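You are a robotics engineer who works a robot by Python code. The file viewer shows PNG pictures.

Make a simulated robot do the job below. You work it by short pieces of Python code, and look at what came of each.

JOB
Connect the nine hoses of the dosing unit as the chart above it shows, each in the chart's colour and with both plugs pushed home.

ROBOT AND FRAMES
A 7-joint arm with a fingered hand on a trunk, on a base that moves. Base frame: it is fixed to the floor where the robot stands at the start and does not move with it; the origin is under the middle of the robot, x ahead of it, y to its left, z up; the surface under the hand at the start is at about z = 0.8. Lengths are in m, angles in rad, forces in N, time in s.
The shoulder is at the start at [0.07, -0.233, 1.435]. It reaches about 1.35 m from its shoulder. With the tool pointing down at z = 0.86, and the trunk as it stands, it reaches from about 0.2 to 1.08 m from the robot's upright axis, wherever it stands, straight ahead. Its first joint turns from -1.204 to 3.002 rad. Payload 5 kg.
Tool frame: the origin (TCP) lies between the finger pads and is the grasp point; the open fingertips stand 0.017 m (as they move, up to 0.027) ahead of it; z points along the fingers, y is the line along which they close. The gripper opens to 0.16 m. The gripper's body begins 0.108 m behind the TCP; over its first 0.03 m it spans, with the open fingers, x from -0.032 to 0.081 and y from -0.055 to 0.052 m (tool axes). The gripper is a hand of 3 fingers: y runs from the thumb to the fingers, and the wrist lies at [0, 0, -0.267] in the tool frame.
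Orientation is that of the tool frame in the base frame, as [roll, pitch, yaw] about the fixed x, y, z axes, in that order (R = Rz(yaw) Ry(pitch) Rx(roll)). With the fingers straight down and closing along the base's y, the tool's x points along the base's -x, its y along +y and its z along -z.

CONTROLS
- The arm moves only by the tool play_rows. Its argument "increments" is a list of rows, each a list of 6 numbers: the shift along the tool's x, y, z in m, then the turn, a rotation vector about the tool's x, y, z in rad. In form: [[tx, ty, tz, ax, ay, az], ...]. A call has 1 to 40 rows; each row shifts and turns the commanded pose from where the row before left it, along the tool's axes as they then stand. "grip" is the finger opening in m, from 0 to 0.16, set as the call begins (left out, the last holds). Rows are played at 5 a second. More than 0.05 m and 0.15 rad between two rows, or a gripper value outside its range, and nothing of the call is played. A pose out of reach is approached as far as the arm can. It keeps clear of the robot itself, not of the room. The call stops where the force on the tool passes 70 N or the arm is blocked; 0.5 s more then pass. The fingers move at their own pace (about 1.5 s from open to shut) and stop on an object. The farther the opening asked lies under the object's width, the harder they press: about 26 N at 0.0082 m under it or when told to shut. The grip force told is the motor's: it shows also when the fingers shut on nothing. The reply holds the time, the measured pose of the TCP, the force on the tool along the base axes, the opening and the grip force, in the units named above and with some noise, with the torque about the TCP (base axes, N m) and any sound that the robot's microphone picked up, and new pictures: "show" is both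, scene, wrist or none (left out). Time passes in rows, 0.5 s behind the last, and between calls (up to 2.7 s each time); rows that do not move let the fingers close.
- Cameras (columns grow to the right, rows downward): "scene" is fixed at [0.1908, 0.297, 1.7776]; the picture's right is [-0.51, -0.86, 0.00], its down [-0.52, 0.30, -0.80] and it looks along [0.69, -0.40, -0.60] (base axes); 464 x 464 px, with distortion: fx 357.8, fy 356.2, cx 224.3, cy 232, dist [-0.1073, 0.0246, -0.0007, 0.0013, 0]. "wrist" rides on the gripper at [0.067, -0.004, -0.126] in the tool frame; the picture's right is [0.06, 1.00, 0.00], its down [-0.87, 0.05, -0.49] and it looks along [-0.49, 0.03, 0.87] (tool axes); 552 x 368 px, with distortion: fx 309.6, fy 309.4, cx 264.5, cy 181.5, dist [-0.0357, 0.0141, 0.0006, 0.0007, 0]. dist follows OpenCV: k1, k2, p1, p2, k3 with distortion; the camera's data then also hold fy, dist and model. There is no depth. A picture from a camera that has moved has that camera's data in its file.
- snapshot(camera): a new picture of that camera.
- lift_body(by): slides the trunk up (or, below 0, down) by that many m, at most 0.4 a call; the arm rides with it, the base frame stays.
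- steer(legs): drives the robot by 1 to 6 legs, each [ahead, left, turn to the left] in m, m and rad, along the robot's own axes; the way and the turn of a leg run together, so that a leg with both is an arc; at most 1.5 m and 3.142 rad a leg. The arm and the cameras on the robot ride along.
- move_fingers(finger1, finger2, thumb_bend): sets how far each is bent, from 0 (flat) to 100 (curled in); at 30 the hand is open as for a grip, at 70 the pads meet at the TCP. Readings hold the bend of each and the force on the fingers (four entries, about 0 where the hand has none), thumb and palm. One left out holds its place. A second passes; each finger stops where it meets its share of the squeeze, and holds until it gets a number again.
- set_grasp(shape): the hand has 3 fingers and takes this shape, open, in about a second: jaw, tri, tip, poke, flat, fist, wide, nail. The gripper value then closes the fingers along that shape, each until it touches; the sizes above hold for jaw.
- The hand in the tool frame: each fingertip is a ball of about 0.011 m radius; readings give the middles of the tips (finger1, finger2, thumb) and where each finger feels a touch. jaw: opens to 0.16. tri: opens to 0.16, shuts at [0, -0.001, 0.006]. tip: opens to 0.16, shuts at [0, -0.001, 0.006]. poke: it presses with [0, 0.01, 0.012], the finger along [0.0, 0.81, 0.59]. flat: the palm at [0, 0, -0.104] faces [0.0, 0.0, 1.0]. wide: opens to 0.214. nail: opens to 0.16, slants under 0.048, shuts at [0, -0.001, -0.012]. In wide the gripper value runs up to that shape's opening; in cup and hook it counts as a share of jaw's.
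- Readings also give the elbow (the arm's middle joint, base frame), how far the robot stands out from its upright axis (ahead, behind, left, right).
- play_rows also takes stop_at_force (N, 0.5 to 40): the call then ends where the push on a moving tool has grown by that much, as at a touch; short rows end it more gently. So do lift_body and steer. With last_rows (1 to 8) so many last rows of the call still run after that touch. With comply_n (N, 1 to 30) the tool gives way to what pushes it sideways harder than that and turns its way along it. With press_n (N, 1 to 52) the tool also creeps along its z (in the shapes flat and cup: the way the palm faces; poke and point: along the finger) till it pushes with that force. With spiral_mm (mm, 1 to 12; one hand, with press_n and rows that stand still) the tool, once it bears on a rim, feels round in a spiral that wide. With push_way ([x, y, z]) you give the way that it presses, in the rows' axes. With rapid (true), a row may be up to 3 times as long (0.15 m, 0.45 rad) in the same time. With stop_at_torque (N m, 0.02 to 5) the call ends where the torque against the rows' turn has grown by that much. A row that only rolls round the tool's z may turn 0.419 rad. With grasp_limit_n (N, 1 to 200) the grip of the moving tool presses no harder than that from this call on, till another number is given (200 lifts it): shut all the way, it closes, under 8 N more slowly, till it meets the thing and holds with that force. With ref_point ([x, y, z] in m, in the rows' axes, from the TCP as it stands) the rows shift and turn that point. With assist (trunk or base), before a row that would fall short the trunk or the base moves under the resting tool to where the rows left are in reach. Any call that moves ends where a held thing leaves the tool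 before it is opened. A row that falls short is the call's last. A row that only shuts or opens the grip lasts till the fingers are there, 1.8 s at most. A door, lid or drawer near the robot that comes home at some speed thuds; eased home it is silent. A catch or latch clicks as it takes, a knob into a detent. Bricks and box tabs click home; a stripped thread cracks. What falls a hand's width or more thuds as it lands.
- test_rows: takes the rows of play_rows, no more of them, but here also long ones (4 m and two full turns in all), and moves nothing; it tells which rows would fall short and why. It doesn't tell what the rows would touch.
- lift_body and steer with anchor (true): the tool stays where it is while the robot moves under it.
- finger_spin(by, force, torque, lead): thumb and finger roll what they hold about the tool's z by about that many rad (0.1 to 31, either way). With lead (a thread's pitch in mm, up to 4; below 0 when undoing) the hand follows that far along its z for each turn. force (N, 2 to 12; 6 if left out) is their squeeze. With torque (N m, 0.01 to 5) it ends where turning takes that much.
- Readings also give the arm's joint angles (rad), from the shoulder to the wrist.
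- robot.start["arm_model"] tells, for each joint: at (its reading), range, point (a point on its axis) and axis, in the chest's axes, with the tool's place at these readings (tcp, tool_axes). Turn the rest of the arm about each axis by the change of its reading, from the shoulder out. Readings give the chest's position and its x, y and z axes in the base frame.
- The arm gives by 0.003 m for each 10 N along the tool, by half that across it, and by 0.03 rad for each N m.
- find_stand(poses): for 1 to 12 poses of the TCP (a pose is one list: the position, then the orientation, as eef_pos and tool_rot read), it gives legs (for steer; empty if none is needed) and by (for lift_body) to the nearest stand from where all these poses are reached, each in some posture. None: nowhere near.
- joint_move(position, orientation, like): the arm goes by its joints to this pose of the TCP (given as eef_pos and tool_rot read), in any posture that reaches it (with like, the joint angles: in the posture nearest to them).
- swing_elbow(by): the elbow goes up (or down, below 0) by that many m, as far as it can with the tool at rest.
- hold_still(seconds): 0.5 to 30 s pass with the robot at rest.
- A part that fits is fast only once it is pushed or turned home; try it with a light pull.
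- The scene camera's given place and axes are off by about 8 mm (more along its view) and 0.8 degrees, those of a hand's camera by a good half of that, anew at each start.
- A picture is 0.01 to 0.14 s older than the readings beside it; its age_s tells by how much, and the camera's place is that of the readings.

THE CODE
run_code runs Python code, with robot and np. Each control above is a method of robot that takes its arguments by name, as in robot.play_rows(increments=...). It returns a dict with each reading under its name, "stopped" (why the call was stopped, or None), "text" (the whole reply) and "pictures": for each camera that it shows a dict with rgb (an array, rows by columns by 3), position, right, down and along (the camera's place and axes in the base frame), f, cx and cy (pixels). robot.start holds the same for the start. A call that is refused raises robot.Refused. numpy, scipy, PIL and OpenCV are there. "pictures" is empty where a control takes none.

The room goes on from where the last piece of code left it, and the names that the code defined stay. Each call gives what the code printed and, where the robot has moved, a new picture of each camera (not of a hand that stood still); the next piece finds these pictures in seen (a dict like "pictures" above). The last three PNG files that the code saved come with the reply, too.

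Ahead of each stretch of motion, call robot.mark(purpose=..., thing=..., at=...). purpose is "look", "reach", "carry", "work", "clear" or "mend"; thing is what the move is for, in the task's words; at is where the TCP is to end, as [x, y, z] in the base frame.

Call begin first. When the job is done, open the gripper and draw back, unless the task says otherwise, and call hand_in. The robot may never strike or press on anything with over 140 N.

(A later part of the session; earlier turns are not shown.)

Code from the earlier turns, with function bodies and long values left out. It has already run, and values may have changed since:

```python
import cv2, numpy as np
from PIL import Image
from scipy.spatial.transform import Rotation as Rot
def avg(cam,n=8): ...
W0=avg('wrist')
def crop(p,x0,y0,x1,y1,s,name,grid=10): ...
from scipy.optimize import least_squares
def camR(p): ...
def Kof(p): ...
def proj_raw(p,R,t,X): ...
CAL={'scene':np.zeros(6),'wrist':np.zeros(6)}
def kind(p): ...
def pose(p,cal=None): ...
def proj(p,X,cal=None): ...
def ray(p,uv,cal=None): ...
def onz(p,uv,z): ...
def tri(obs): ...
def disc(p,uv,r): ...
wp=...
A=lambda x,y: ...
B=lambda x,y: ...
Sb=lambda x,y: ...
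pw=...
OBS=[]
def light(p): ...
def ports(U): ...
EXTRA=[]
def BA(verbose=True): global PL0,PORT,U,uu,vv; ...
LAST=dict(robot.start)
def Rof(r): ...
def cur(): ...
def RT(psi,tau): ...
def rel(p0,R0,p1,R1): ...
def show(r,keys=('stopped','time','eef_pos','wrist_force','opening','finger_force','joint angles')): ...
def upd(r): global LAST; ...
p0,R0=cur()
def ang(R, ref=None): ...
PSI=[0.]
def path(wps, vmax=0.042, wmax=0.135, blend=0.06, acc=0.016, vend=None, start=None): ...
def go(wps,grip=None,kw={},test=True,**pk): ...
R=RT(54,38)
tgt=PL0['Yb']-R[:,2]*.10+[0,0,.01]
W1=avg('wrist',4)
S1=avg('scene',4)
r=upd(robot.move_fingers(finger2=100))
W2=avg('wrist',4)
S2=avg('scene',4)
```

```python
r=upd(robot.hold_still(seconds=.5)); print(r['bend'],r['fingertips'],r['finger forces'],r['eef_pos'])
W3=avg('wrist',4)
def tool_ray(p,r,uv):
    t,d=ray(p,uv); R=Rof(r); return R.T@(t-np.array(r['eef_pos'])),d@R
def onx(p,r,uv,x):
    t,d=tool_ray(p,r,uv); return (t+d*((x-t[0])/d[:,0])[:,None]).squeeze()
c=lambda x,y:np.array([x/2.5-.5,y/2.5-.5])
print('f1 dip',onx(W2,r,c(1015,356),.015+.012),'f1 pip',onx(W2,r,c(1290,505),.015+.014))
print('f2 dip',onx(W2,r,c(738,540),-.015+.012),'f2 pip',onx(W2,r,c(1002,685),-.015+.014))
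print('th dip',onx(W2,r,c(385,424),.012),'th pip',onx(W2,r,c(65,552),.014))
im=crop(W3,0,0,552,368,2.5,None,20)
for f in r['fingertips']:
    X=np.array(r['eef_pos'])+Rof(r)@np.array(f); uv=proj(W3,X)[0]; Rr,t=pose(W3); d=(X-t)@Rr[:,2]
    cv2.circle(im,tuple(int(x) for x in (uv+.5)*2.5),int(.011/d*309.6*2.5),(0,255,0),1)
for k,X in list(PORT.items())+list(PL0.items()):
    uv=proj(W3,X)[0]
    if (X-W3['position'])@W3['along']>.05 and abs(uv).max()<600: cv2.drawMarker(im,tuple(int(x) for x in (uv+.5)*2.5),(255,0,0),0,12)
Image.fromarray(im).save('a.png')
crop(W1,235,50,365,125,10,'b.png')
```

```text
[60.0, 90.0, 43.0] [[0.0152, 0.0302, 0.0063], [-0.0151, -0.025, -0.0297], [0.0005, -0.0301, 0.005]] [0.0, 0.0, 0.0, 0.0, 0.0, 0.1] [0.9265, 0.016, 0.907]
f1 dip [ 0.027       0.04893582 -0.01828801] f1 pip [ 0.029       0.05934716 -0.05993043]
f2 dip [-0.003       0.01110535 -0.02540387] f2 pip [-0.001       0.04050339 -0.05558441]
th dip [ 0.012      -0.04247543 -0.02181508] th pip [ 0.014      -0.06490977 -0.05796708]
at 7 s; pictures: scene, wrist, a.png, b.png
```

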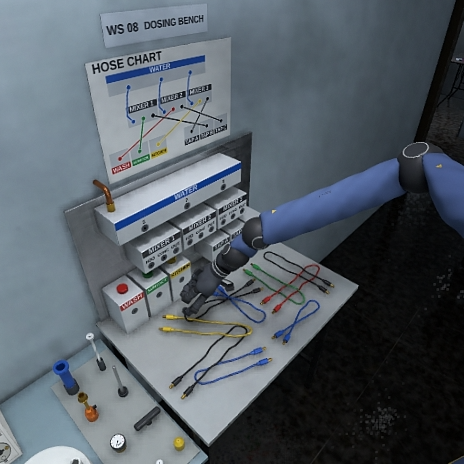

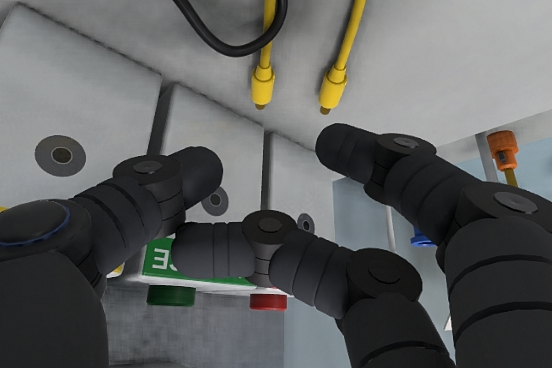

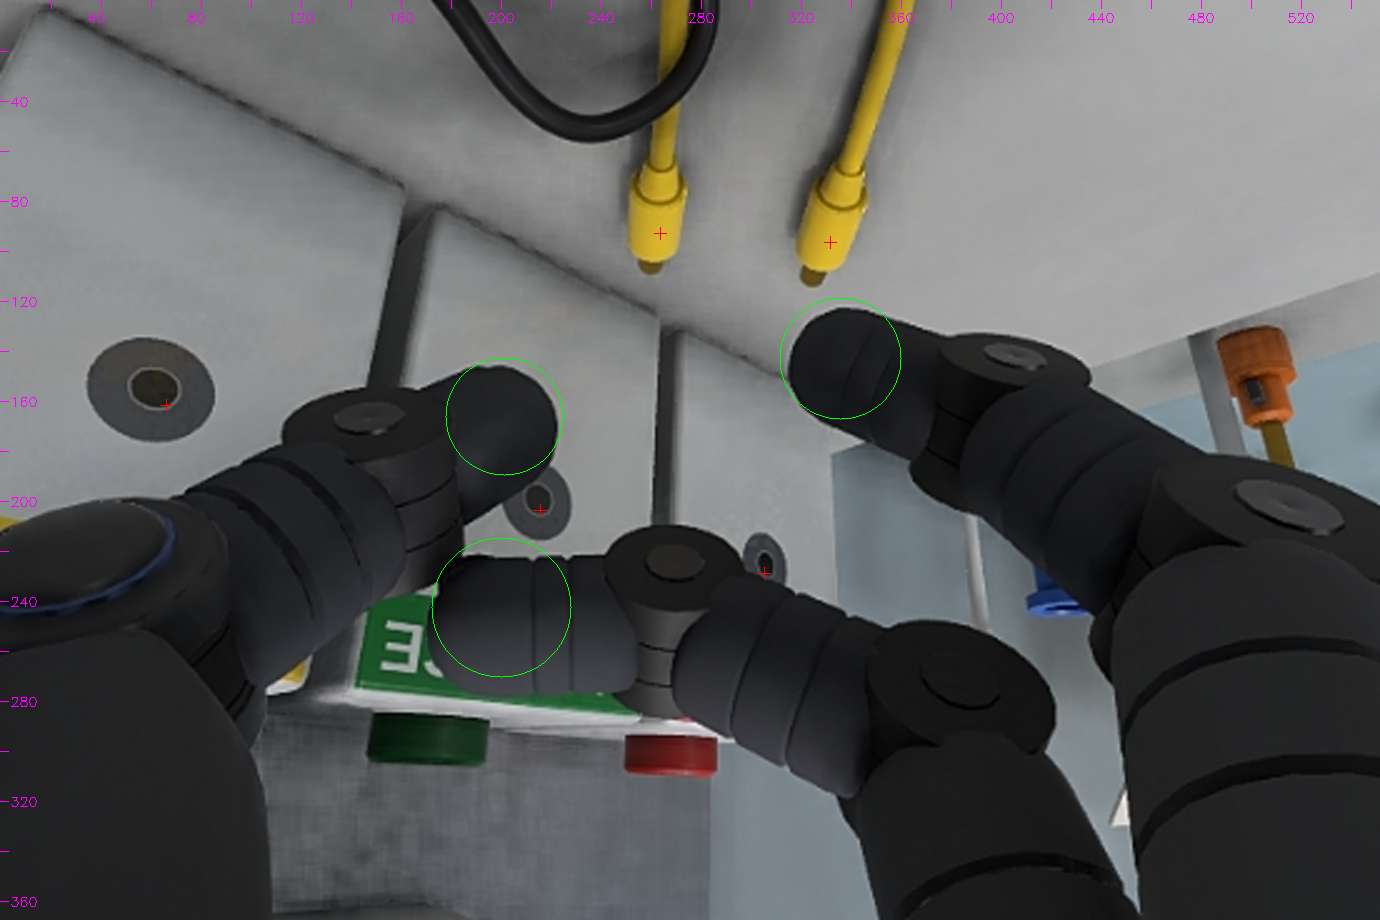

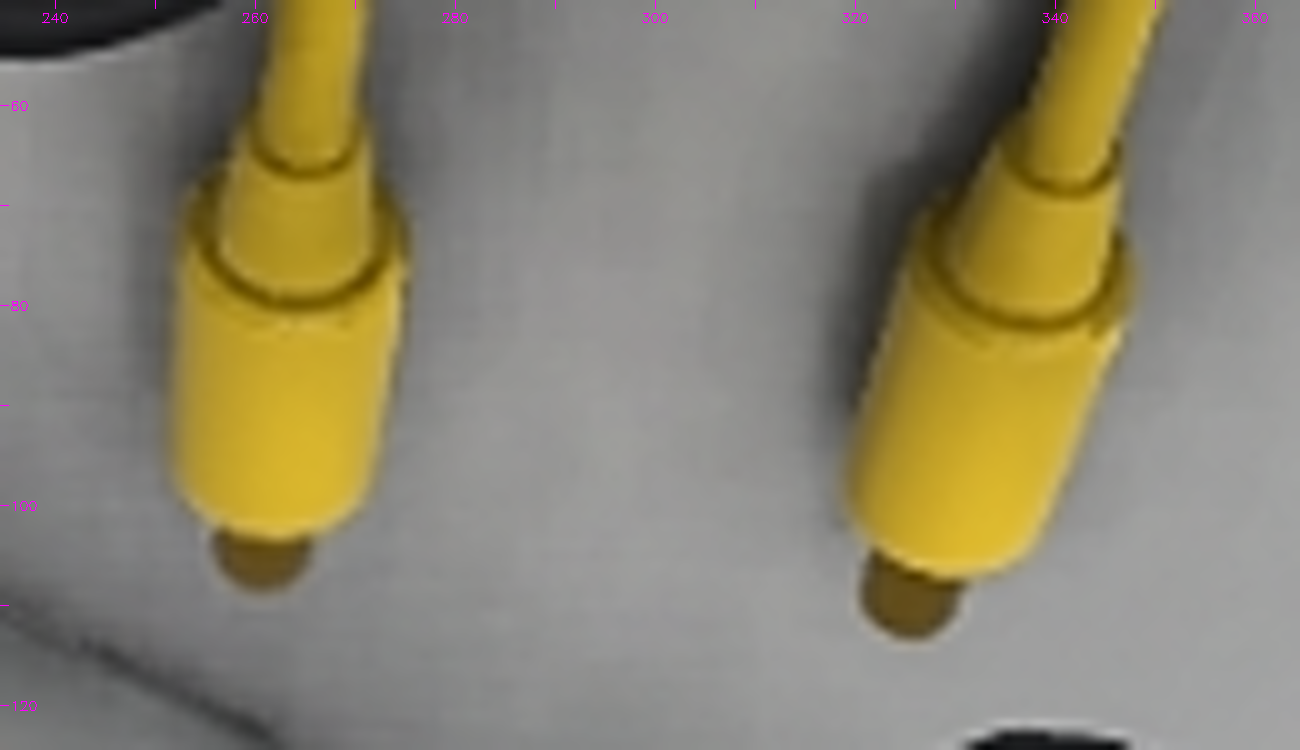

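```python
r=upd(robot.move_fingers(thumb_bend=50)); print(r['bend'],r['fingertips'],r['finger forces'],r['eef_pos'])
def ellipse_port(p,uv,rad,dbg=False):
    # outer edge of the grey disc by radial search -> ellipse centre; rad = rough radii px
    g=cv2.GaussianBlur(p['rgb'].astype(np.float32).mean(2),(0,0),.6)
    from scipy.ndimage import map_coordinates as mc
    return g
from scipy.ndimage import map_coordinates as mc
RD=[.0105]
def fit_port(p,name,rad=None,search=6,dbg=None):
    # shift of the predicted outline of the port's grey disc; returns measured centre px
    rad=rad or RD[0]; X=PORT[name]; th=np.linspace(0,2*np.pi,48,endpoint=False)
    g=cv2.GaussianBlur(p['rgb'].astype(np.float32).mean(2),(0,0),.6)
    c0=proj(p,X)[0]; O=proj(p,X+rad*(np.outer(np.cos(th),vv)+np.outer(np.sin(th),[0,0,1.])))
    T=np.roll(O,-1,0)-np.roll(O,1,0); N=np.c_[T[:,1],-T[:,0]]; N/=np.linalg.norm(N,axis=1,keepdims=True); N*=np.sign(((O-c0)*N).sum(1))[:,None]
    def samp(P): return mc(g,[P[...,1],P[...,0]],order=1,mode='nearest')
    best=None
    for dx in np.arange(-search,search+.1,1):
        for dy in np.arange(-search,search+.1,1):
            a=samp(O+[dx,dy]+1.5*N);b=samp(O+[dx,dy]-1.5*N); sc=np.clip((a-b)/(a+10),-.1,.45).sum()
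            if best is None or sc>best[0]: best=(sc,dx,dy)
    d=np.array(best[1:],float); sc=1.
    for it in range(3):
        P=c0+(O-c0)*sc+d; ts=np.arange(-2.5,2.51,.1); V=samp(P[:,None]+ts[None,:,None]*N[:,None]); G=np.gradient(V,axis=1)
        Gw=np.clip(G-.5*G.max(1,keepdims=True),0,None); e=(Gw*ts).sum(1)/(Gw.sum(1)+1e-9); con=V[:,-1]-V[:,0]
        ok=(con>.5*np.percentile(con,75))&(V[:,-1]>.75*np.percentile(V[:,-1],75))&(V[:,0]>.6*np.median(V[:,0]))
        Aa=np.c_[N,((O-c0)*N).sum(1)][ok]
        s=least_squares(lambda x:Aa@x-e[ok],np.zeros(3),loss='soft_l1',f_scale=.2); d+=s.x[:2]; sc+=s.x[2]
    return c0+d,d,sc,int(ok.sum()),float(np.std(s.fun))
for p,nm in((W1,'W1'),(W3,'W3')):
    for k in('KIT','SURF','WASH'): print(nm,k,[np.round(x,3) for x in fit_port(p,k,search=9)])
for k in wp:
    if k!='W1': o=fit_port(W0,k,search=2); print(k,[np.round(x,3) for x in o],(o[0]-wp[k]).round(2))
```

```text
[60.0, 100.0, 44.0] [[0.0152, 0.0302, 0.0063], [-0.015, -0.025, -0.052], [0.0003, -0.0401, -0.0019]] [0.0, 0.1, 0.1, 0.1, 0.0, 0.0] [0.9265, 0.016, 0.9069]
W1 KIT [array([ 61.901, 154.234]), array([-4.584, -3.783]), np.float64(1.177), np.int64(48), np.float64(0.154)]
W1 SURF [array([215.562, 198.717]), array([-1.325, -2.346]), np.float64(1.161), np.int64(31), np.float64(0.102)]
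W1 WASH [array([306.617, 224.794]), array([-0.402, -1.849]), np.float64(1.159), np.int64(37), np.float64(0.135)]
W3 KIT [array([ 60.853, 155.267]), array([-5.215, -6.286]), np.float64(1.185), np.int64(48), np.float64(0.165)]
W3 SURF [array([214.623, 199.532]), array([-0.949, -4.241]), np.float64(1.167), np.int64(31), np.float64(0.104)]
W3 WASH [array([305.606, 225.667]), array([ 0.162, -3.253]), np.float64(1.173), np.int64(26), np.float64(0.089)]
M1H [array([367.177, 275.903]), array([-0.048, -0.147]), np.float64(1.146), np.int64(44), np.float64(0.092)] [-0.02 -0.1 ]
M1C [array([337.696, 280.45 ]), array([-0.101, -0.148]), np.float64(1.133), np.int64(48), np.float64(0.108)] [-0.06 -0.06]
M1O [array([308.758, 284.837]), array([-0.093, -0.178]), np.float64(1.147), np.int64(44), np.float64(0.102)] [-0.03 -0.08]
M2H [array([274.889, 289.947]), array([ 0.014, -0.178]), np.float64(1.149), np.int64(44), np.float64(0.089)] [-0.   -0.11]
M2C [array([247.023, 294.076]), array([-0.08 , -0.165]), np.float64(1.141), np.int64(47), np.float64(0.101)] [-0.02 -0.13]
M2O [array([219.941, 298.042]), array([ 0.031, -0.177]), np.float64(1.148), np.int64(45), np.float64(0.12)] [ 0.01 -0.07]
M3H [array([188.211, 302.69 ]), array([ 0.07 , -0.116]), np.float64(1.138), np.int64(44), np.float64(0.114)] [ 0.05 -0.27]
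M3C [array([162.34, 306.27]), array([ 0.065, -0.23 ]), np.float64(1.137), np.int64(47), np.float64(0.133)] [-0.04 -0.07]
M3O [array([137.129, 309.93 ]), array([ 0.112, -0.149]), np.float64(1.144), np.int64(43), np.float64(0.104)] [ 0.02 -0.23]
TA [array([205.779, 249.5  ]), array([0.02 , 0.443]), np.float64(1.138), np.int64(48), np.float64(0.14)] [-0.03  0.42]
TB [array([163.186, 256.495]), array([0.13 , 0.401]), np.float64(1.132), np.int64(48), np.float64(0.107)] [0.18 0.46]
TC [array([122.139, 263.251]), array([0.138, 0.434]), np.float64(1.143), np.int64(48), np.float64(0.115)] [0.17 0.51]
WASH [array([391.225, 217.152]), array([-0.001, -0.074]), np.float64(1.144), np.int64(48), np.float64(0.127)] [ 0.   -0.05]
SURF [array([343.011, 225.623]), array([0.079, 0.118]), np.float64(1.14), np.int64(48), np.float64(0.124)] [ 0.01 -0.01]
KIT [array([295.811, 233.548]), array([-0.049,  0.047]), np.float64(1.135), np.int64(48), np.float64(0.1)] [ 0.01 -0.04]
at 8 s; pictures: scene, wrist
```

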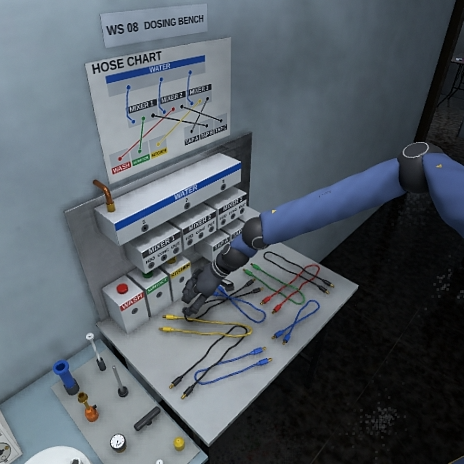

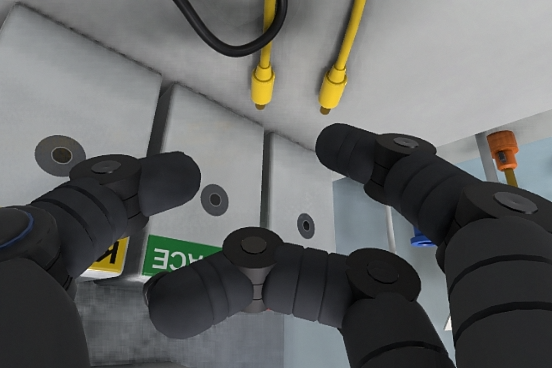

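```python
r=upd(robot.move_fingers(finger1=63,thumb_bend=64)); print(r['bend'],r['fingertips'],r['finger forces'],r['eef_pos'])
W4=avg('wrist',4)
RD[0]=.012
OBS[:]=[o for o in OBS if not(o[0] is W0 and o[1] in wp and o[1]!='W1')]
for k in wp:
    if k!='W1': OBS.append((W0,k,fit_port(W0,k,search=2)[0],.15))
for k in('KIT','SURF','WASH'):
    o=fit_port(W3,k,search=9); OBS.append((W3,k,o[0],.15))
for k in ('M3C','M3O'):
    uv=disc(S1,proj(S1,PORT[k])[0],4.0); OBS.append((S1,k,uv,.3))
s=BA()
print([ (k,np.round(fit_port(W3,k)[1:3][0],2),round(fit_port(W3,k)[2],3)) for k in('KIT','SURF','WASH')])
DIM=dict(rb=.0075,lb=.026,rc0=.0052,rc1=.004,lc=.011,rp=.0035,lp=.0145,rh=.003)
def axis_of(yaw,pit): return np.array([np.cos(yaw)*np.cos(pit),np.sin(yaw)*np.cos(pit),np.sin(pit)])
TH=np.linspace(0,2*np.pi,40,endpoint=False)
def circ(c,a,r):
    e1=np.cross(a,[0,0,1.]);e1/=np.linalg.norm(e1);e2=np.cross(a,e1); return c+r*(np.outer(np.cos(TH),e1)+np.outer(np.sin(TH),e2))
def parts(c,a,D=None):
    D=D or DIM; h=D['lb']/2; tp=h+D['lp']
    return [np.r_[circ(c+a*h,a,D['rb']),circ(c-a*h,a,D['rb'])],
            np.r_[circ(c-a*h,a,D['rc0']),circ(c-a*(h+D['lc']),a,D['rc1'])],
            np.r_[circ(c+a*h,a,D['rp']),circ(c+a*(tp-.002),a,D['rp']),circ(c+a*tp,a,D['rp']*.55)],
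            np.r_[circ(c-a*(h+D['lc']),a,D['rh']),circ(c-a*(h+D['lc']+.008),a,D['rh'])]]
def sdf_poly(P,pts):
    H=cv2.convexHull(P.astype(np.float32),returnPoints=False).ravel(); H=P[H]; E=np.roll(H,-1,0)-H; L=np.linalg.norm(E,axis=1); k=L>1e-6
    N=np.c_[E[k,1],-E[k,0]]/L[k,None]; N*=np.sign(((H[k]-H.mean(0))*N).sum(1))[:,None]
    return (pts@N.T-(H[k]*N).sum(1)).max(1)
def draw_plug(im,p,c,a,x0,y0,s,col=(255,0,255)):
    for Q in parts(c,a)[:3]:
        P=(proj(p,Q)-[x0,y0]+.5)*s; cv2.polylines(im,[cv2.convexHull((P*16).astype(np.int32))],True,col,1,cv2.LINE_AA,4)
    P=(proj(p,circ(c-a*DIM['lb']/2,a,DIM['rb']))-[x0,y0]+.5)*s; cv2.polylines(im,[(P*16).astype(np.int32)],True,col,1,cv2.LINE_AA,4)
def probs(p,col):
    I=p['rgb'].astype(float); Rr,G,Bb=I[...,0],I[...,1],I[...,2]; mx=I.max(2)+8
    sat={'Y':(np.minimum(Rr,G)-Bb)/mx,'G':(G-np.maximum(Rr,Bb))/mx,'R':(Rr-np.maximum(G,Bb))/mx,'B':(Bb-np.maximum(Rr,G))/mx}
    brass=np.clip((np.minimum(Rr,G*1.3)-Bb)/mx/.45,0,1)*(G>.55*Rr)
    if col=='K': body=np.clip((105-I.mean(2))/45,0,1)
    else: body=np.clip(sat[col]/{'Y':.55,'G':.45,'R':.55,'B':.42}[col],0,1)
    return np.maximum(body,brass)
def fit_plug(p,col,x0,free,D=None,mask=None,freeD=(),its=3,band=3.5,prior=None):
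    # x0: cx,cy,cz,yaw,pitch
    x=np.array(x0,float); D=dict(D or DIM); Pb=probs(p,col); free=list(free)
    yy,xx=np.mgrid[0:Pb.shape[0],0:Pb.shape[1]]
    def sd(x,D,pts): 
        S=[sdf_poly(proj(p,Q),pts) for Q in parts(x[:3],axis_of(*x[3:]),D)]; return np.min(S,0),S
    for it in range(its):
        P=proj(p,np.concatenate(parts(x[:3],axis_of(*x[3:]),D))); lo=P.min(0)-12;hi=P.max(0)+12
        m=(xx>lo[0])&(xx<hi[0])&(yy>lo[1])&(yy<hi[1])
        if mask is not None: m&=mask
        pts=np.c_[xx[m],yy[m]].astype(float); val=Pb[m]; d,S=sd(x,D,pts); b=band*(2 if it==0 else 1)
        tail=proj(p,x[:3]-axis_of(*x[3:])*(D['lb']/2+D['lc']+.001))[0]; c2=proj(p,x[:3])[0]
        k=(abs(d)<b)&(((pts-tail)@(c2-tail))>0); pts=pts[k];val=val[k]; w=1.6 if it==0 else .6
        def un(z):
            y=x.copy();y[free]=z[:len(free)]; E=dict(D); E.update(zip(freeD,z[len(free):])); return y,E
        def res(z):
            y,E=un(z); e=1/(1+np.exp(np.clip(sd(y,E,pts)[0]/w*1.7,-30,30)))-val
            return e if prior is None else np.r_[e,prior(y)]
        z0=np.r_[x[free],[D[q] for q in freeD]]; sc=np.array([.001 if i<3 else .05 for i in free]+[.001]*len(freeD))
        s=least_squares(lambda q:res(z0+q*sc),np.zeros(len(z0)),diff_step=None,loss='soft_l1',f_scale=.3,max_nfev=25,jac=lambda q:np.stack([(res(z0+(q+.02*e)*sc)-res(z0+(q-.02*e)*sc))/.04 for e in np.eye(len(z0))],1))
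        x,D=un(z0+s.x*sc)
    return x,D,float(np.sqrt(np.mean(s.fun**2)))
im=crop(W3,235,50,365,125,10,None)
for k,yaw in(('Yb',54),('Ya',56)):
    x,D,e=fit_plug(W3,'Y',np.r_[PL0[k],np.radians(yaw),0],(0,1,3),freeD=('rb','lb','rp','lp','rc0','rc1'))
    print(k,x.round(4),np.degrees(x[3]),{a:round(b,4) for a,b in D.items()},e,PL0[k].round(4))
    x,D,e=fit_plug(W3,'Y',x,(0,1,3)); print(x.round(4),e)
    draw_plug(im,W3,x[:3],axis_of(*x[3:]),235,50,10)
Image.fromarray(im).save('b.png')
```

```text
[63.0, 100.0, 65.0] [[0.0151, 0.0251, 0.0057], [-0.0159, -0.0247, -0.0521], [-0.0006, -0.0145, -0.0032]] [0.0, 0.0, 0.0, 0.0, 0.0, 0.0] [0.9265, 0.016, 0.9069]
rms 0.54 cal {'scene': array([ 0.0017, -0.0072, -0.0001, -0.0136,  0.0016,  0.0006]), 'wrist': array([-0.0017, -0.0024,  0.0065, -0.0011, -0.0051,  0.0046])} sd wrist [0.0021 0.0022 0.0025 0.0024 0.0026 0.0034]
U [ 1.0636e+00 -1.2440e-01  2.6840e-01  1.0292e+00  1.1733e+00  8.8670e-01
  8.8990e-01  5.0100e-02  1.6000e-01  2.0000e-01  1.0010e-01 -2.0000e-04
 -2.0010e-01  9.9900e-02 -2.0000e-04 -9.0000e-04  8.1050e-01] 
sd [0.002  0.0026 0.0043 0.0029 0.0029 0.0028 0.003  0.0001 0.0002 0.0003
 0.0002 0.0007 0.0004 0.0002 0.0007 0.0008 0.0033]
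[('KIT', array([ 0.02, -0.1 ]), np.float64(1.01)), ('SURF', array([ 0.12, -0.24]), np.float64(1.009)), ('WASH', array([-0.06, -0.22]), np.float64(1.013))]
Yb [0.9637 0.0562 0.8105 0.9129 0.    ] 52.30398309795933 {'rb': np.float64(0.0084), 'lb': np.float64(0.0237), 'rc0': np.float64(0.0074), 'rc1': np.float64(0.0043), 'lc': 0.011, 'rp': np.float64(0.0039), 'lp': np.float64(0.014), 'rh': 0.003} 0.05725967060592513 [0.9636 0.0577 0.8105]
[0.9634 0.0558 0.8105 0.9111 0.    ] 0.22953949866416745
Ya [0.9221 0.0853 0.8105 0.968  0.    ] 55.46482682370629 {'rb': np.float64(0.0085), 'lb': np.float64(0.0244), 'rc0': np.float64(0.0071), 'rc1': np.float64(0.0048), 'lc': 0.011, 'rp': np.float64(0.0039), 'lp': np.float64(0.0161), 'rh': 0.003} 0.0651454910329772 [0.9222 0.0873 0.8105]
[0.9223 0.0858 0.8105 0.9541 0.    ] 0.2764284045806106
at 9 s; pictures: scene, wrist, b.png
```

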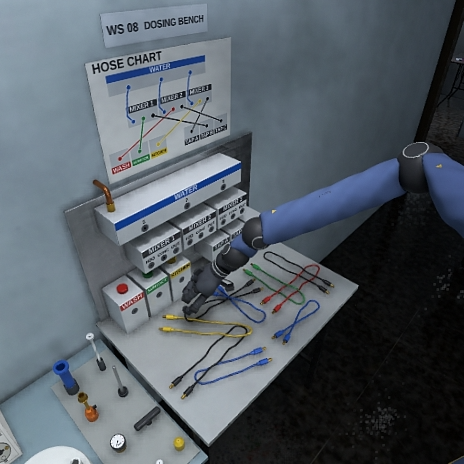

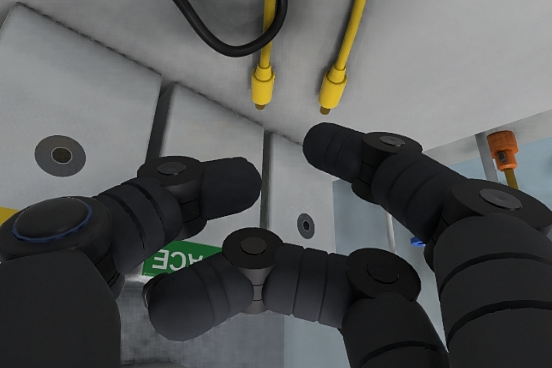

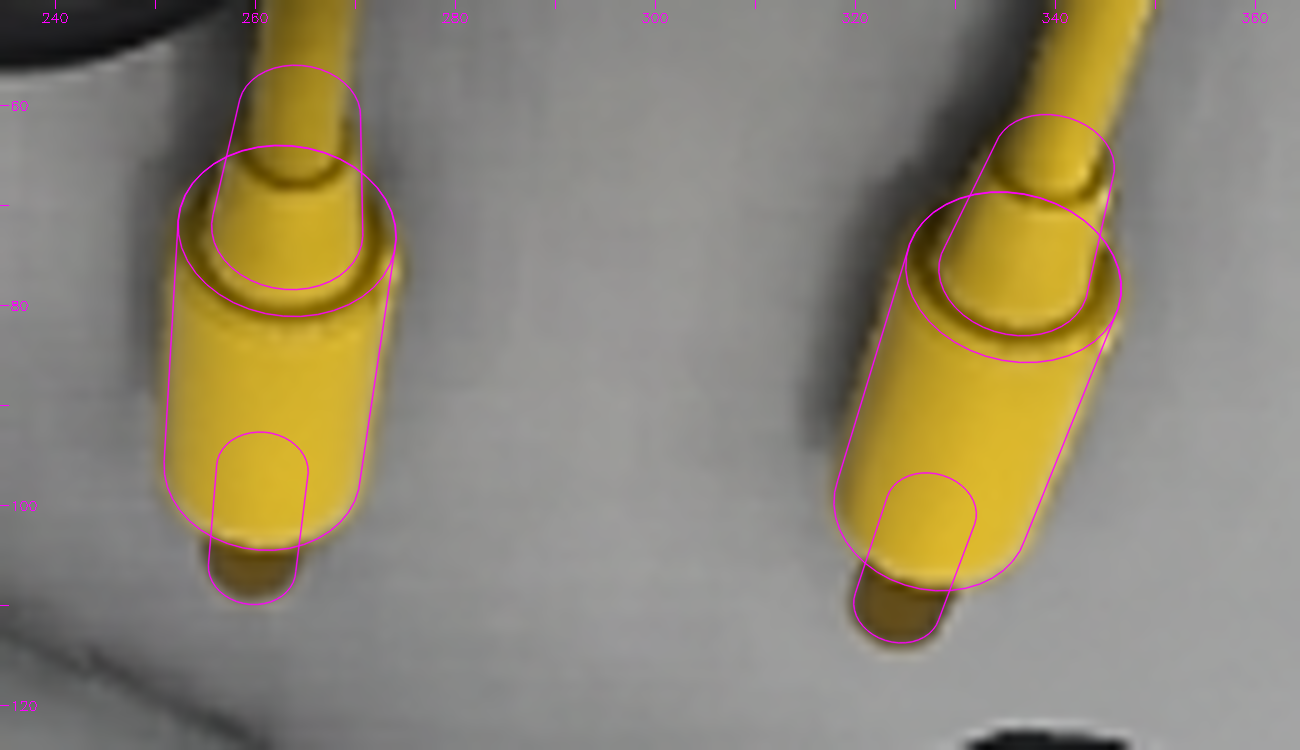

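```python
robot.mark(purpose='mend',thing='thumb for the pinch on the yellow plug',at=[float(x) for x in LAST['eef_pos']])
r=upd(robot.move_fingers(thumb_bend=32)); print(r['bend'],r['fingertips'],r['finger forces'],r['eef_pos'])
```

```text
[63.0, 100.0, 31.0] [[0.0151, 0.0251, 0.0057], [-0.0159, -0.0247, -0.0521], [-0.0003, -0.0848, 0.0051]] [0.1, 0.0, 0.1, 0.0, 0.0, 0.0] [0.9266, 0.016, 0.907]
at 10 s; pictures: scene, wrist
```

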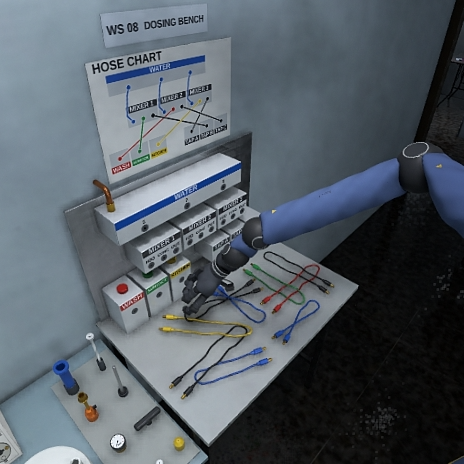

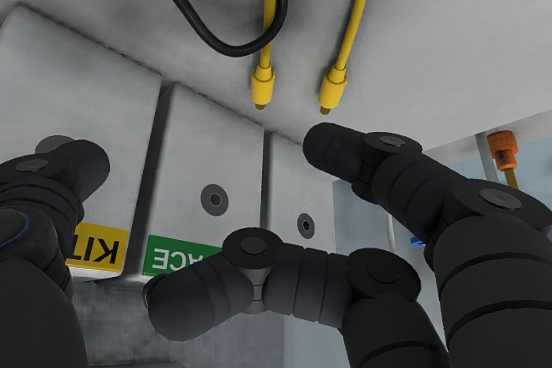

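```python
robot.mark(purpose='reach',thing='yellow hose plug',at=[float(x) for x in PL0['Yb']])
r=upd(robot.move_fingers(thumb_bend=64)); print(r['bend'],r['fingertips'],r['finger forces'],r['eef_pos'])
r=upd(robot.hold_still(seconds=.5)); print(r['bend'],r['fingertips'],r['finger forces'],r['eef_pos'])
W4=avg('wrist',4)
im=crop(W4,130,80,420,260,4.5,None,20)
for f in r['fingertips']:
    X=np.array(r['eef_pos'])+Rof(r)@np.array(f); uv=proj(W4,X)[0]; Rr,t=pose(W4); d=(X-t)@Rr[:,2]
    cv2.circle(im,tuple(int(x) for x in (uv+.5-[130,80])*4.5),int(.011/d*309.6*4.5),(0,255,0),1)
Image.fromarray((255*(im/255.)**.6).astype(np.uint8)).save('a.png')
```

```text
[63.0, 100.0, 33.0] [[0.0151, 0.0251, 0.0057], [-0.0159, -0.0247, -0.0521], [-0.0003, -0.0455, 0.0129]] [0.0, 0.1, 0.1, 0.0, 0.0, 0.0] [0.9265, 0.016, 0.9069]
[63.0, 100.0, 33.0] [[0.0151, 0.0251, 0.0057], [-0.0159, -0.0247, -0.0521], [0.0001, -0.0409, 0.0103]] [0.0, 0.1, 0.0, 0.0, 0.0, 0.1] [0.9265, 0.016, 0.907]
at 12 s; pictures: scene, wrist, a.png
```

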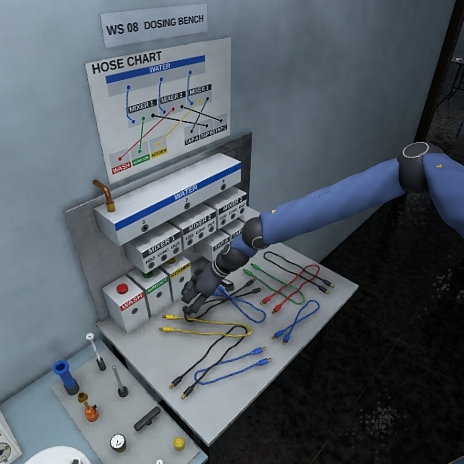

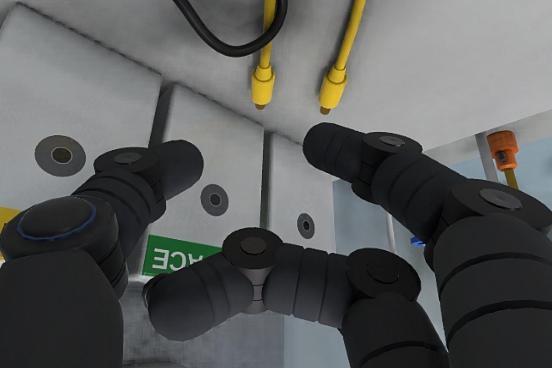

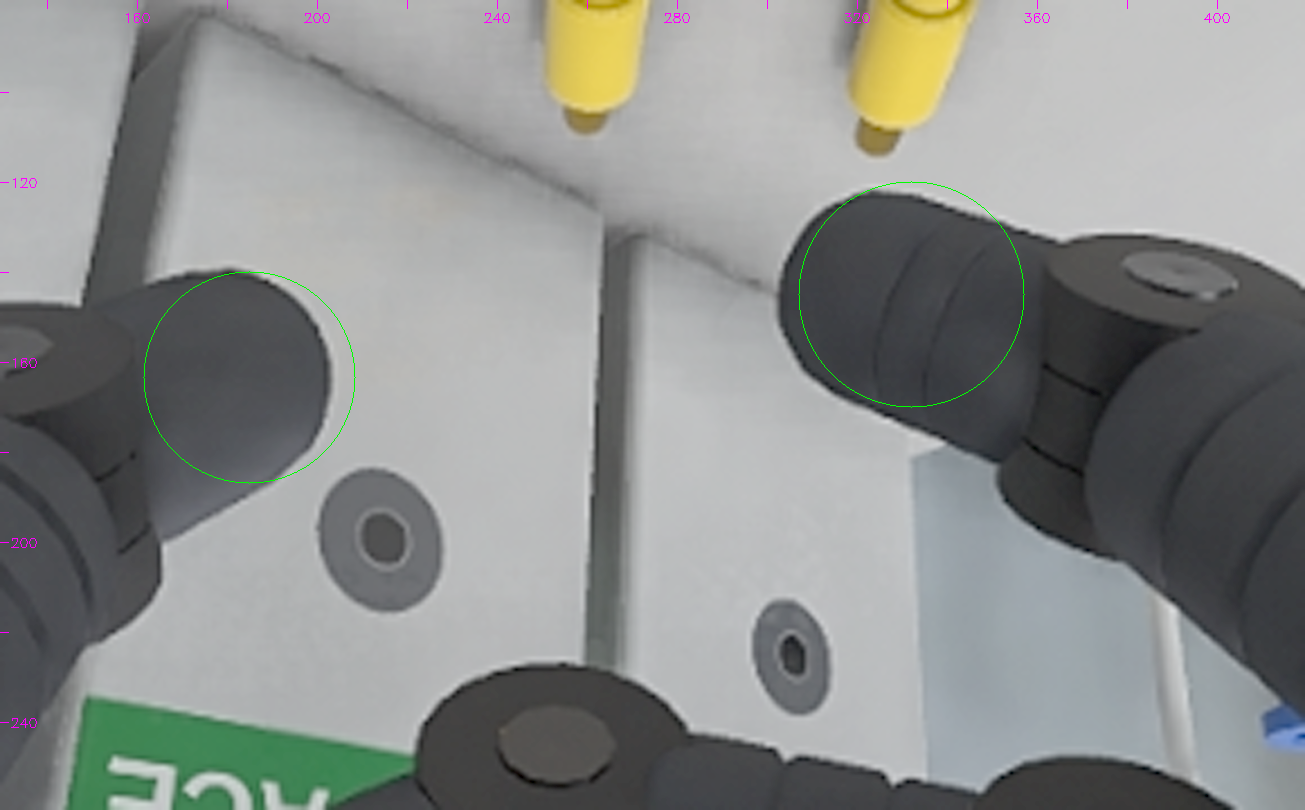

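```python
r=upd(robot.hold_still(seconds=1)); print(r['text'])
```

```text
time: 13.1
eef_pos: [0.9265, 0.016, 0.9069]
tool_rot: [3.14, 0.662, -2.197]
wrist_force: [0.9, -0.1, -0.5]
mean force: [0.07, 0.0, 0.2]
moment: [-0.01, -0.01, 0.03]
opening: 0.0436
finger_force: 0.0
shape: fingers
bend: [63.0, 100.0, 36.0]
finger forces: [0.1, 0.0, 0.0, 0.0, 0.1, 0.1]
fingertips: [[0.0151, 0.0251, 0.0057], [-0.0159, -0.0247, -0.0521], [-0.0001, -0.0322, 0.0076]]
joint angles: [1.571, 0.478, -2.105, 1.539, -0.379, -0.065, 0.101]
elbow: [0.5849, -0.4637, 1.4121]
trunk travel left (down, up): [-0.825, 0.115]
robot x, y, heading: [-0.0028, -0.0001, -0.001]
stands out: [0.983, 0.28, 0.28, 0.568]
chest position: [0.0079, -0.0048, 1.4315]
chest axes: [[1.0, 0.0, -0.0054], [0.0, 1.0, 0.0032], [0.0054, -0.0032, 1.0]]
at 13 s; pictures: scene, wrist
```

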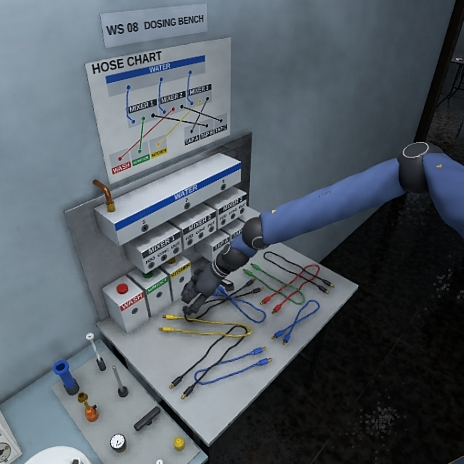

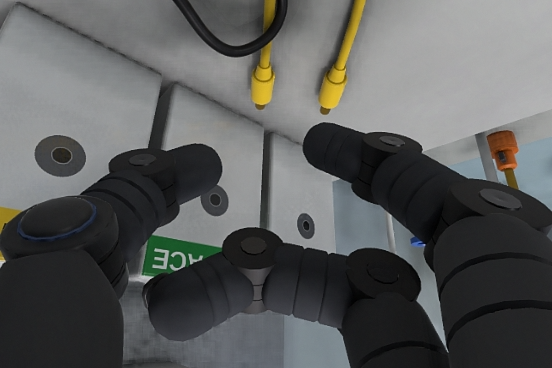

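```python
for i in range(6):
    r=upd(robot.hold_still(seconds=.5)); print(r['time'],r['bend'],r['fingertips'][2],r['opening'])
    if i and abs(r['fingertips'][2][1]-yl)<.0003: break
    yl=r['fingertips'][2][1]
```

```text
13.6 [63.0, 100.0, 38.0] [-0.0002, -0.0262, 0.0046] 0.0383
14.1 [63.0, 100.0, 41.0] [0.0007, -0.0205, 0.0021] 0.033
14.6 [63.0, 100.0, 65.0] [0.0003, -0.0161, -0.0031] 0.0294
15.1 [63.0, 100.0, 65.0] [0.0004, -0.0158, -0.004] 0.0283
at 15 s; pictures: scene, wrist
```

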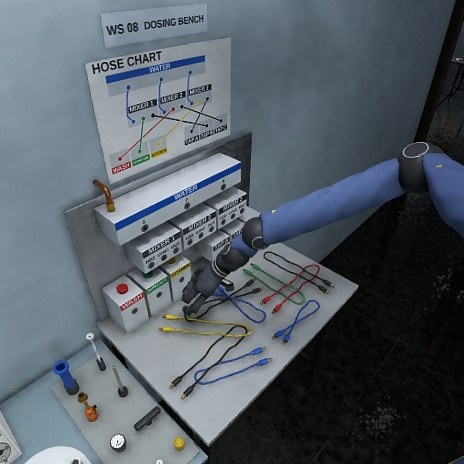

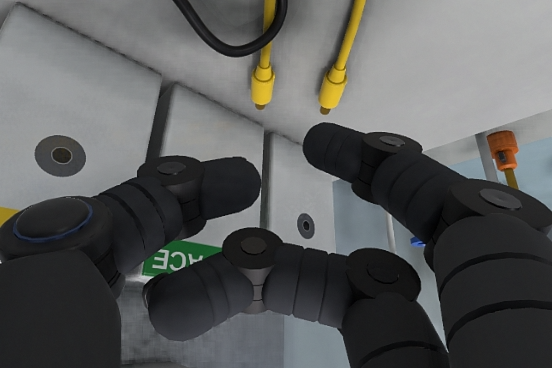

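```python
W5=avg('wrist',4); r5=LAST
def tip_edges(p,r,f,dirdeg,span=85):
    X=np.array(r['eef_pos'])+Rof(r)@np.array(f); c=proj(p,X)[0]; g=cv2.GaussianBlur(p['rgb'].astype(np.float32).mean(2),(0,0),.5); out=[]
    for a in np.radians(np.linspace(dirdeg-span,dirdeg+span,15)):
        ts=np.arange(14,36,.1); n=np.array([np.cos(a),np.sin(a)]); V=mc(g,[c[1]+ts*n[1],c[0]+ts*n[0]],order=1); G=np.gradient(V); i=G.argmax()
        if V[min(i+20,len(V)-1)]>110 and V[max(i-20,0)]<75: out.append(c+ts[i]*n)
    return np.array(out)
rW1=dict(eef_pos=[0.9276, 0.0158, 0.9077],tool_rot=[-3.14, 0.663, -2.198]); rW3=dict(eef_pos=[0.9265,0.016,0.907],tool_rot=[3.14,0.662,-2.197])
TE=[]
for p,r,f,d in[(W3,rW3,[0.0152,0.0302,0.0063],205),(W3,rW3,[0.0005,-0.0301,0.005],-28),(W1,rW1,[-0.0144,0.0298,0.0059],205),(W1,rW1,[-0.0002,-0.0318,0.0046],-28),(W4,rW3,[0.0001,-0.0409,0.0103],-25),(W5,r5,r5['fingertips'][0],203),(W5,r5,r5['fingertips'][2],-15)]:
    E=tip_edges(p,r,f,d); TE.append((p,np.array(r['eef_pos'])+Rof(r)@np.array(f),E))
def tipres(cal):
    out=[]
    for p,X,E in TE:
        t,d=ray(p,E,cal); w=X-t; out.append(np.linalg.norm(np.cross(d,w),axis=1))
    return out
for o,(p,X,E) in zip(tipres(CAL),TE): print((o*1000).round(1))
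def ex_tip(cal,U,P):
    o=np.concatenate(tipres(cal)); m=o.mean(); return np.r_[(o-m)/.0012,(m-.0108)/.0007]
EXTRA[1:]=[ex_tip]
s=BA()
for o,(p,X,E) in zip(tipres(CAL),TE): print((o*1000).round(1))
R=camR(W5); print('cam in tool',Rof(r5).T@(W5['position']-r5['eef_pos']),Rof(r5).T@R)
im=crop(W5,130,50,420,260,4.5,None,20)
for f in r5['fingertips']:
    X=np.array(r5['eef_pos'])+Rof(r5)@np.array(f); uv=proj(W5,X)[0]; Rr,t=pose(W5); d=(X-t)@Rr[:,2]
    cv2.circle(im,tuple(int(x) for x in (uv+.5-[130,50])*4.5),int(.011/d*309.6*4.5),(0,255,0),1)
Image.fromarray((255*(im/255.)**.6).astype(np.uint8)).save('a.png')
```

```text
[12.1 12.3 12.5 12.4 12.3 11.9 11.7 11.5 11.  10.5 10.3  9.9  9.1  9. ]
[11.1 10.1  9.6  8.9  8.5  8.   7.6  7.5  7.   7.2  7.2  7.6  8.4  9. ]
[13.8 13.2 12.4 12.  11.3 10.6  9.8  9.1  8.3  8.2  7.6]
[10.6 10.2  9.9  9.3  9.1  9.   8.6  8.7  8.7  8.7  8.8  9.6 10.2]
[11.6 11.1 10.6 10.1  9.7  9.3  8.9  8.6  8.5  8.3  8.4  8.6  9.1  9.6
  9.9]
[11.9 12.3 12.7 12.9 13.3 12.8 12.4 12.  11.7 11.1 10.8  9.5  9.3  8.9]
[10.2 10.  10.4  9.7 10.   9.9 10.  10.1 11.4 11.7 12.4 12.5]
rms 0.58 cal {'scene': array([ 0.0023, -0.0036,  0.0026, -0.0132, -0.0026, -0.0023]), 'wrist': array([-0.0004, -0.0043,  0.0106, -0.0037, -0.0017,  0.0002])} sd wrist [0.0003 0.0004 0.0012 0.0018 0.0019 0.0025]
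U [ 1.0649e+00 -1.2010e-01  2.7390e-01  1.0258e+00  1.1699e+00  8.8400e-01
  8.8660e-01  5.0100e-02  1.6000e-01  1.9990e-01  1.0000e-01 -3.0000e-04
 -2.0000e-01  9.9900e-02  1.0000e-04 -1.0000e-03  8.0740e-01] 
sd [0.0011 0.0012 0.0032 0.0009 0.0012 0.0007 0.0012 0.0001 0.0002 0.0003
 0.0002 0.0006 0.0004 0.0002 0.0007 0.0008 0.0018]
[10.4 10.6 11.  11.  11.3 11.2 11.4 11.4 11.2 11.  11.  10.7 10.1 10. ]
[11.3 10.9 10.9 10.7 10.6 10.3 10.1 10.1  9.6  9.6  9.5  9.6  9.9 10. ]
[11.4 11.2 10.8 10.9 10.7 10.4 10.1  9.8  9.4  9.6  9.3]
[10.9 11.  11.2 11.  11.1 11.3 11.1 11.3 11.3 11.1 11.  11.5 11.7]
[11.8 11.9 11.9 11.9 11.9 11.7 11.6 11.4 11.2 11.  10.8 10.7 10.7 10.8
 10.5]
[10.2 10.5 11.  11.3 11.9 11.9 11.8 11.8 11.7 11.4 11.4 10.3 10.3 10. ]
[11.2 11.5 12.1 11.7 12.2 12.1 12.2 12.3 12.3 12.1 12.2 11.8]
cam in tool [ 0.06686328 -0.00534184 -0.12653639] [[ 6.21531163e-02 -8.69793512e-01 -4.89485685e-01]
 [ 9.98066545e-01  5.43624904e-02  3.01312276e-02]
 [ 4.01714522e-04 -4.90412036e-01  8.71490604e-01]]
at 15 s; pictures: a.png
```

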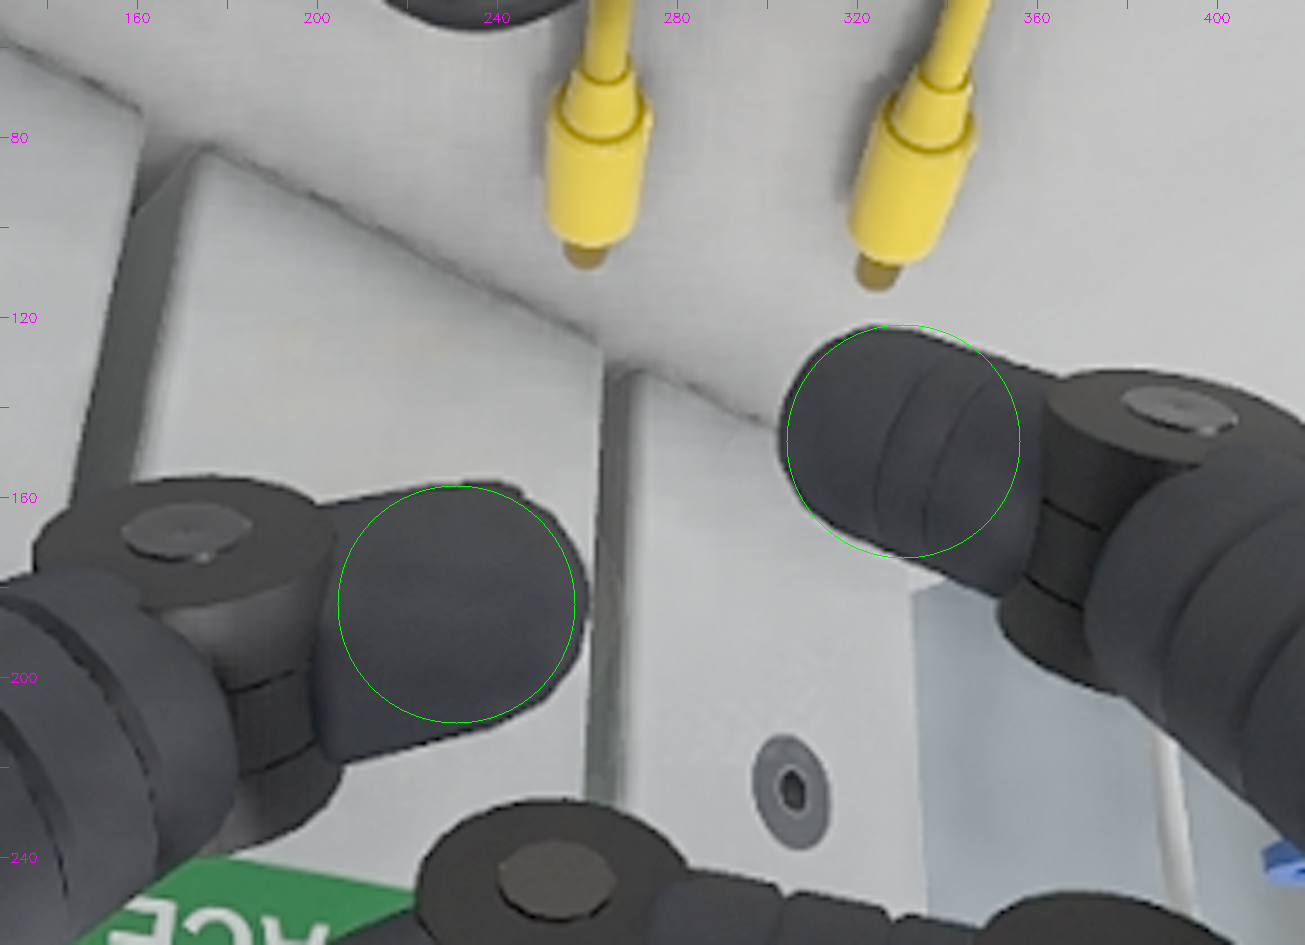

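```python
for p,r in[(W0,robot.start),(W1,rW1),(W3,rW3),(W4,rW3),(W5,r5)]:
    print((Rof(r).T@(p['position']-r['eef_pos'])).round(4),np.round(Rot.from_matrix(Rof(r).T@camR(p)).as_rotvec(),4),p['position'],p['age_s'])
print(robot.start['arm_model']['tcp'],robot.start['chest position'])
im=crop(W5,235,50,365,125,10,None)
DIM.update(rb=.008,lb=.025,rc0=.0062,rc1=.0043,lc=.010,rp=.0037,lp=.015,rh=.003)
for k,yaw in(('Yb',53),('Ya',56)):
    x,D,e=fit_plug(W5,'Y',np.r_[PL0[k],np.radians(yaw),0],(0,1,3),freeD=('rb','lb','rp','lp','rc0','rc1'))
    print(k,x.round(4),np.degrees(x[3]),{a:float(round(b,4)) for a,b in D.items()},e,PL0[k].round(4))
    x,D,e=fit_plug(W5,'Y',x,(0,1,3)); print(x.round(4),e)
    draw_plug(im,W5,x[:3],axis_of(*x[3:]),235,50,10)
Image.fromarray(im).save('b.png')
im=crop(W0,235,20,290,70,20,None)
for k in('B3a','B3b'):
    x,D,e=fit_plug(W0,'B',np.r_[PL0[k],np.radians(-97),0],(0,1,3),freeD=('rb','lb','rp','lp','rc0','rc1'),band=2)
    print(k,x.round(4),np.degrees(x[3]),{a:float(round(b,4)) for a,b in D.items()},e,PL0[k].round(4))
    draw_plug(im,W0,x[:3],axis_of(*x[3:]),235,20,20)
Image.fromarray(im).save('a.png')
crop(W5,30,125,95,185,14,'c.png')
```

```text
[ 0.0649 -0.0029 -0.1279] [-0.4113 -0.3874  1.472 ] [ 0.6203 -0.1163  1.4134] 0.04
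[ 0.0657 -0.0056 -0.1256] [-0.4146 -0.3863  1.4731] [ 0.8562 -0.0919  0.9663] 0.025
[ 0.0669 -0.0053 -0.1265] [-0.4104 -0.3863  1.4726] [ 0.8545 -0.093   0.9656] 0.055
[ 0.0669 -0.0053 -0.1265] [-0.4104 -0.3863  1.4726] [ 0.8545 -0.093   0.9656] 0.031
[ 0.0669 -0.0053 -0.1265] [-0.4104 -0.3862  1.4726] [ 0.8545 -0.093   0.9656] 0.043
[0.6737, -0.1028, -0.14] [0.0059, -0.0048, 1.4338]
Yb [0.9644 0.0603 0.8074 0.9181 0.    ] 52.601301483666425 {'rb': 0.0085, 'lb': 0.0238, 'rc0': 0.0074, 'rc1': 0.0047, 'lc': 0.01, 'rp': 0.0039, 'lp': 0.0141, 'rh': 0.003} 0.05944744937953652 [0.9643 0.0614 0.8074]
[0.9641 0.0599 0.8074 0.917  0.    ] 0.13659606996194848
Ya [0.9226 0.0891 0.8074 0.9736 0.    ] 55.783291636384625 {'rb': 0.0085, 'lb': 0.0245, 'rc0': 0.007, 'rc1': 0.005, 'lc': 0.01, 'rp': 0.0039, 'lp': 0.0161, 'rh': 0.003} 0.06586389438199772 [0.9227 0.0907 0.8074]
[0.9226 0.0894 0.8074 0.9659 0.    ] 0.17431685204521585
B3a [ 0.6618 -0.1171  0.8074 -1.723   0.    ] -98.71857063062923 {'rb': 0.0083, 'lb': 0.0264, 'rc0': 0.0062, 'rc1': 0.0045, 'lc': 0.01, 'rp': 0.0042, 'lp': 0.0147, 'rh': 0.003} 0.10250152421722966 [ 0.6611 -0.1172  0.8074]
B3b [ 0.7034 -0.1236  0.8074 -1.7194  0.    ] -98.51187317094106 {'rb': 0.0082, 'lb': 0.0271, 'rc0': 0.0062, 'rc1': 0.0041, 'lc': 0.01, 'rp': 0.0042, 'lp': 0.0152, 'rh': 0.003} 0.10923190402450866 [ 0.7025 -0.124   0.8074]
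at 15 s; pictures: b.png, a.png, c.png
```

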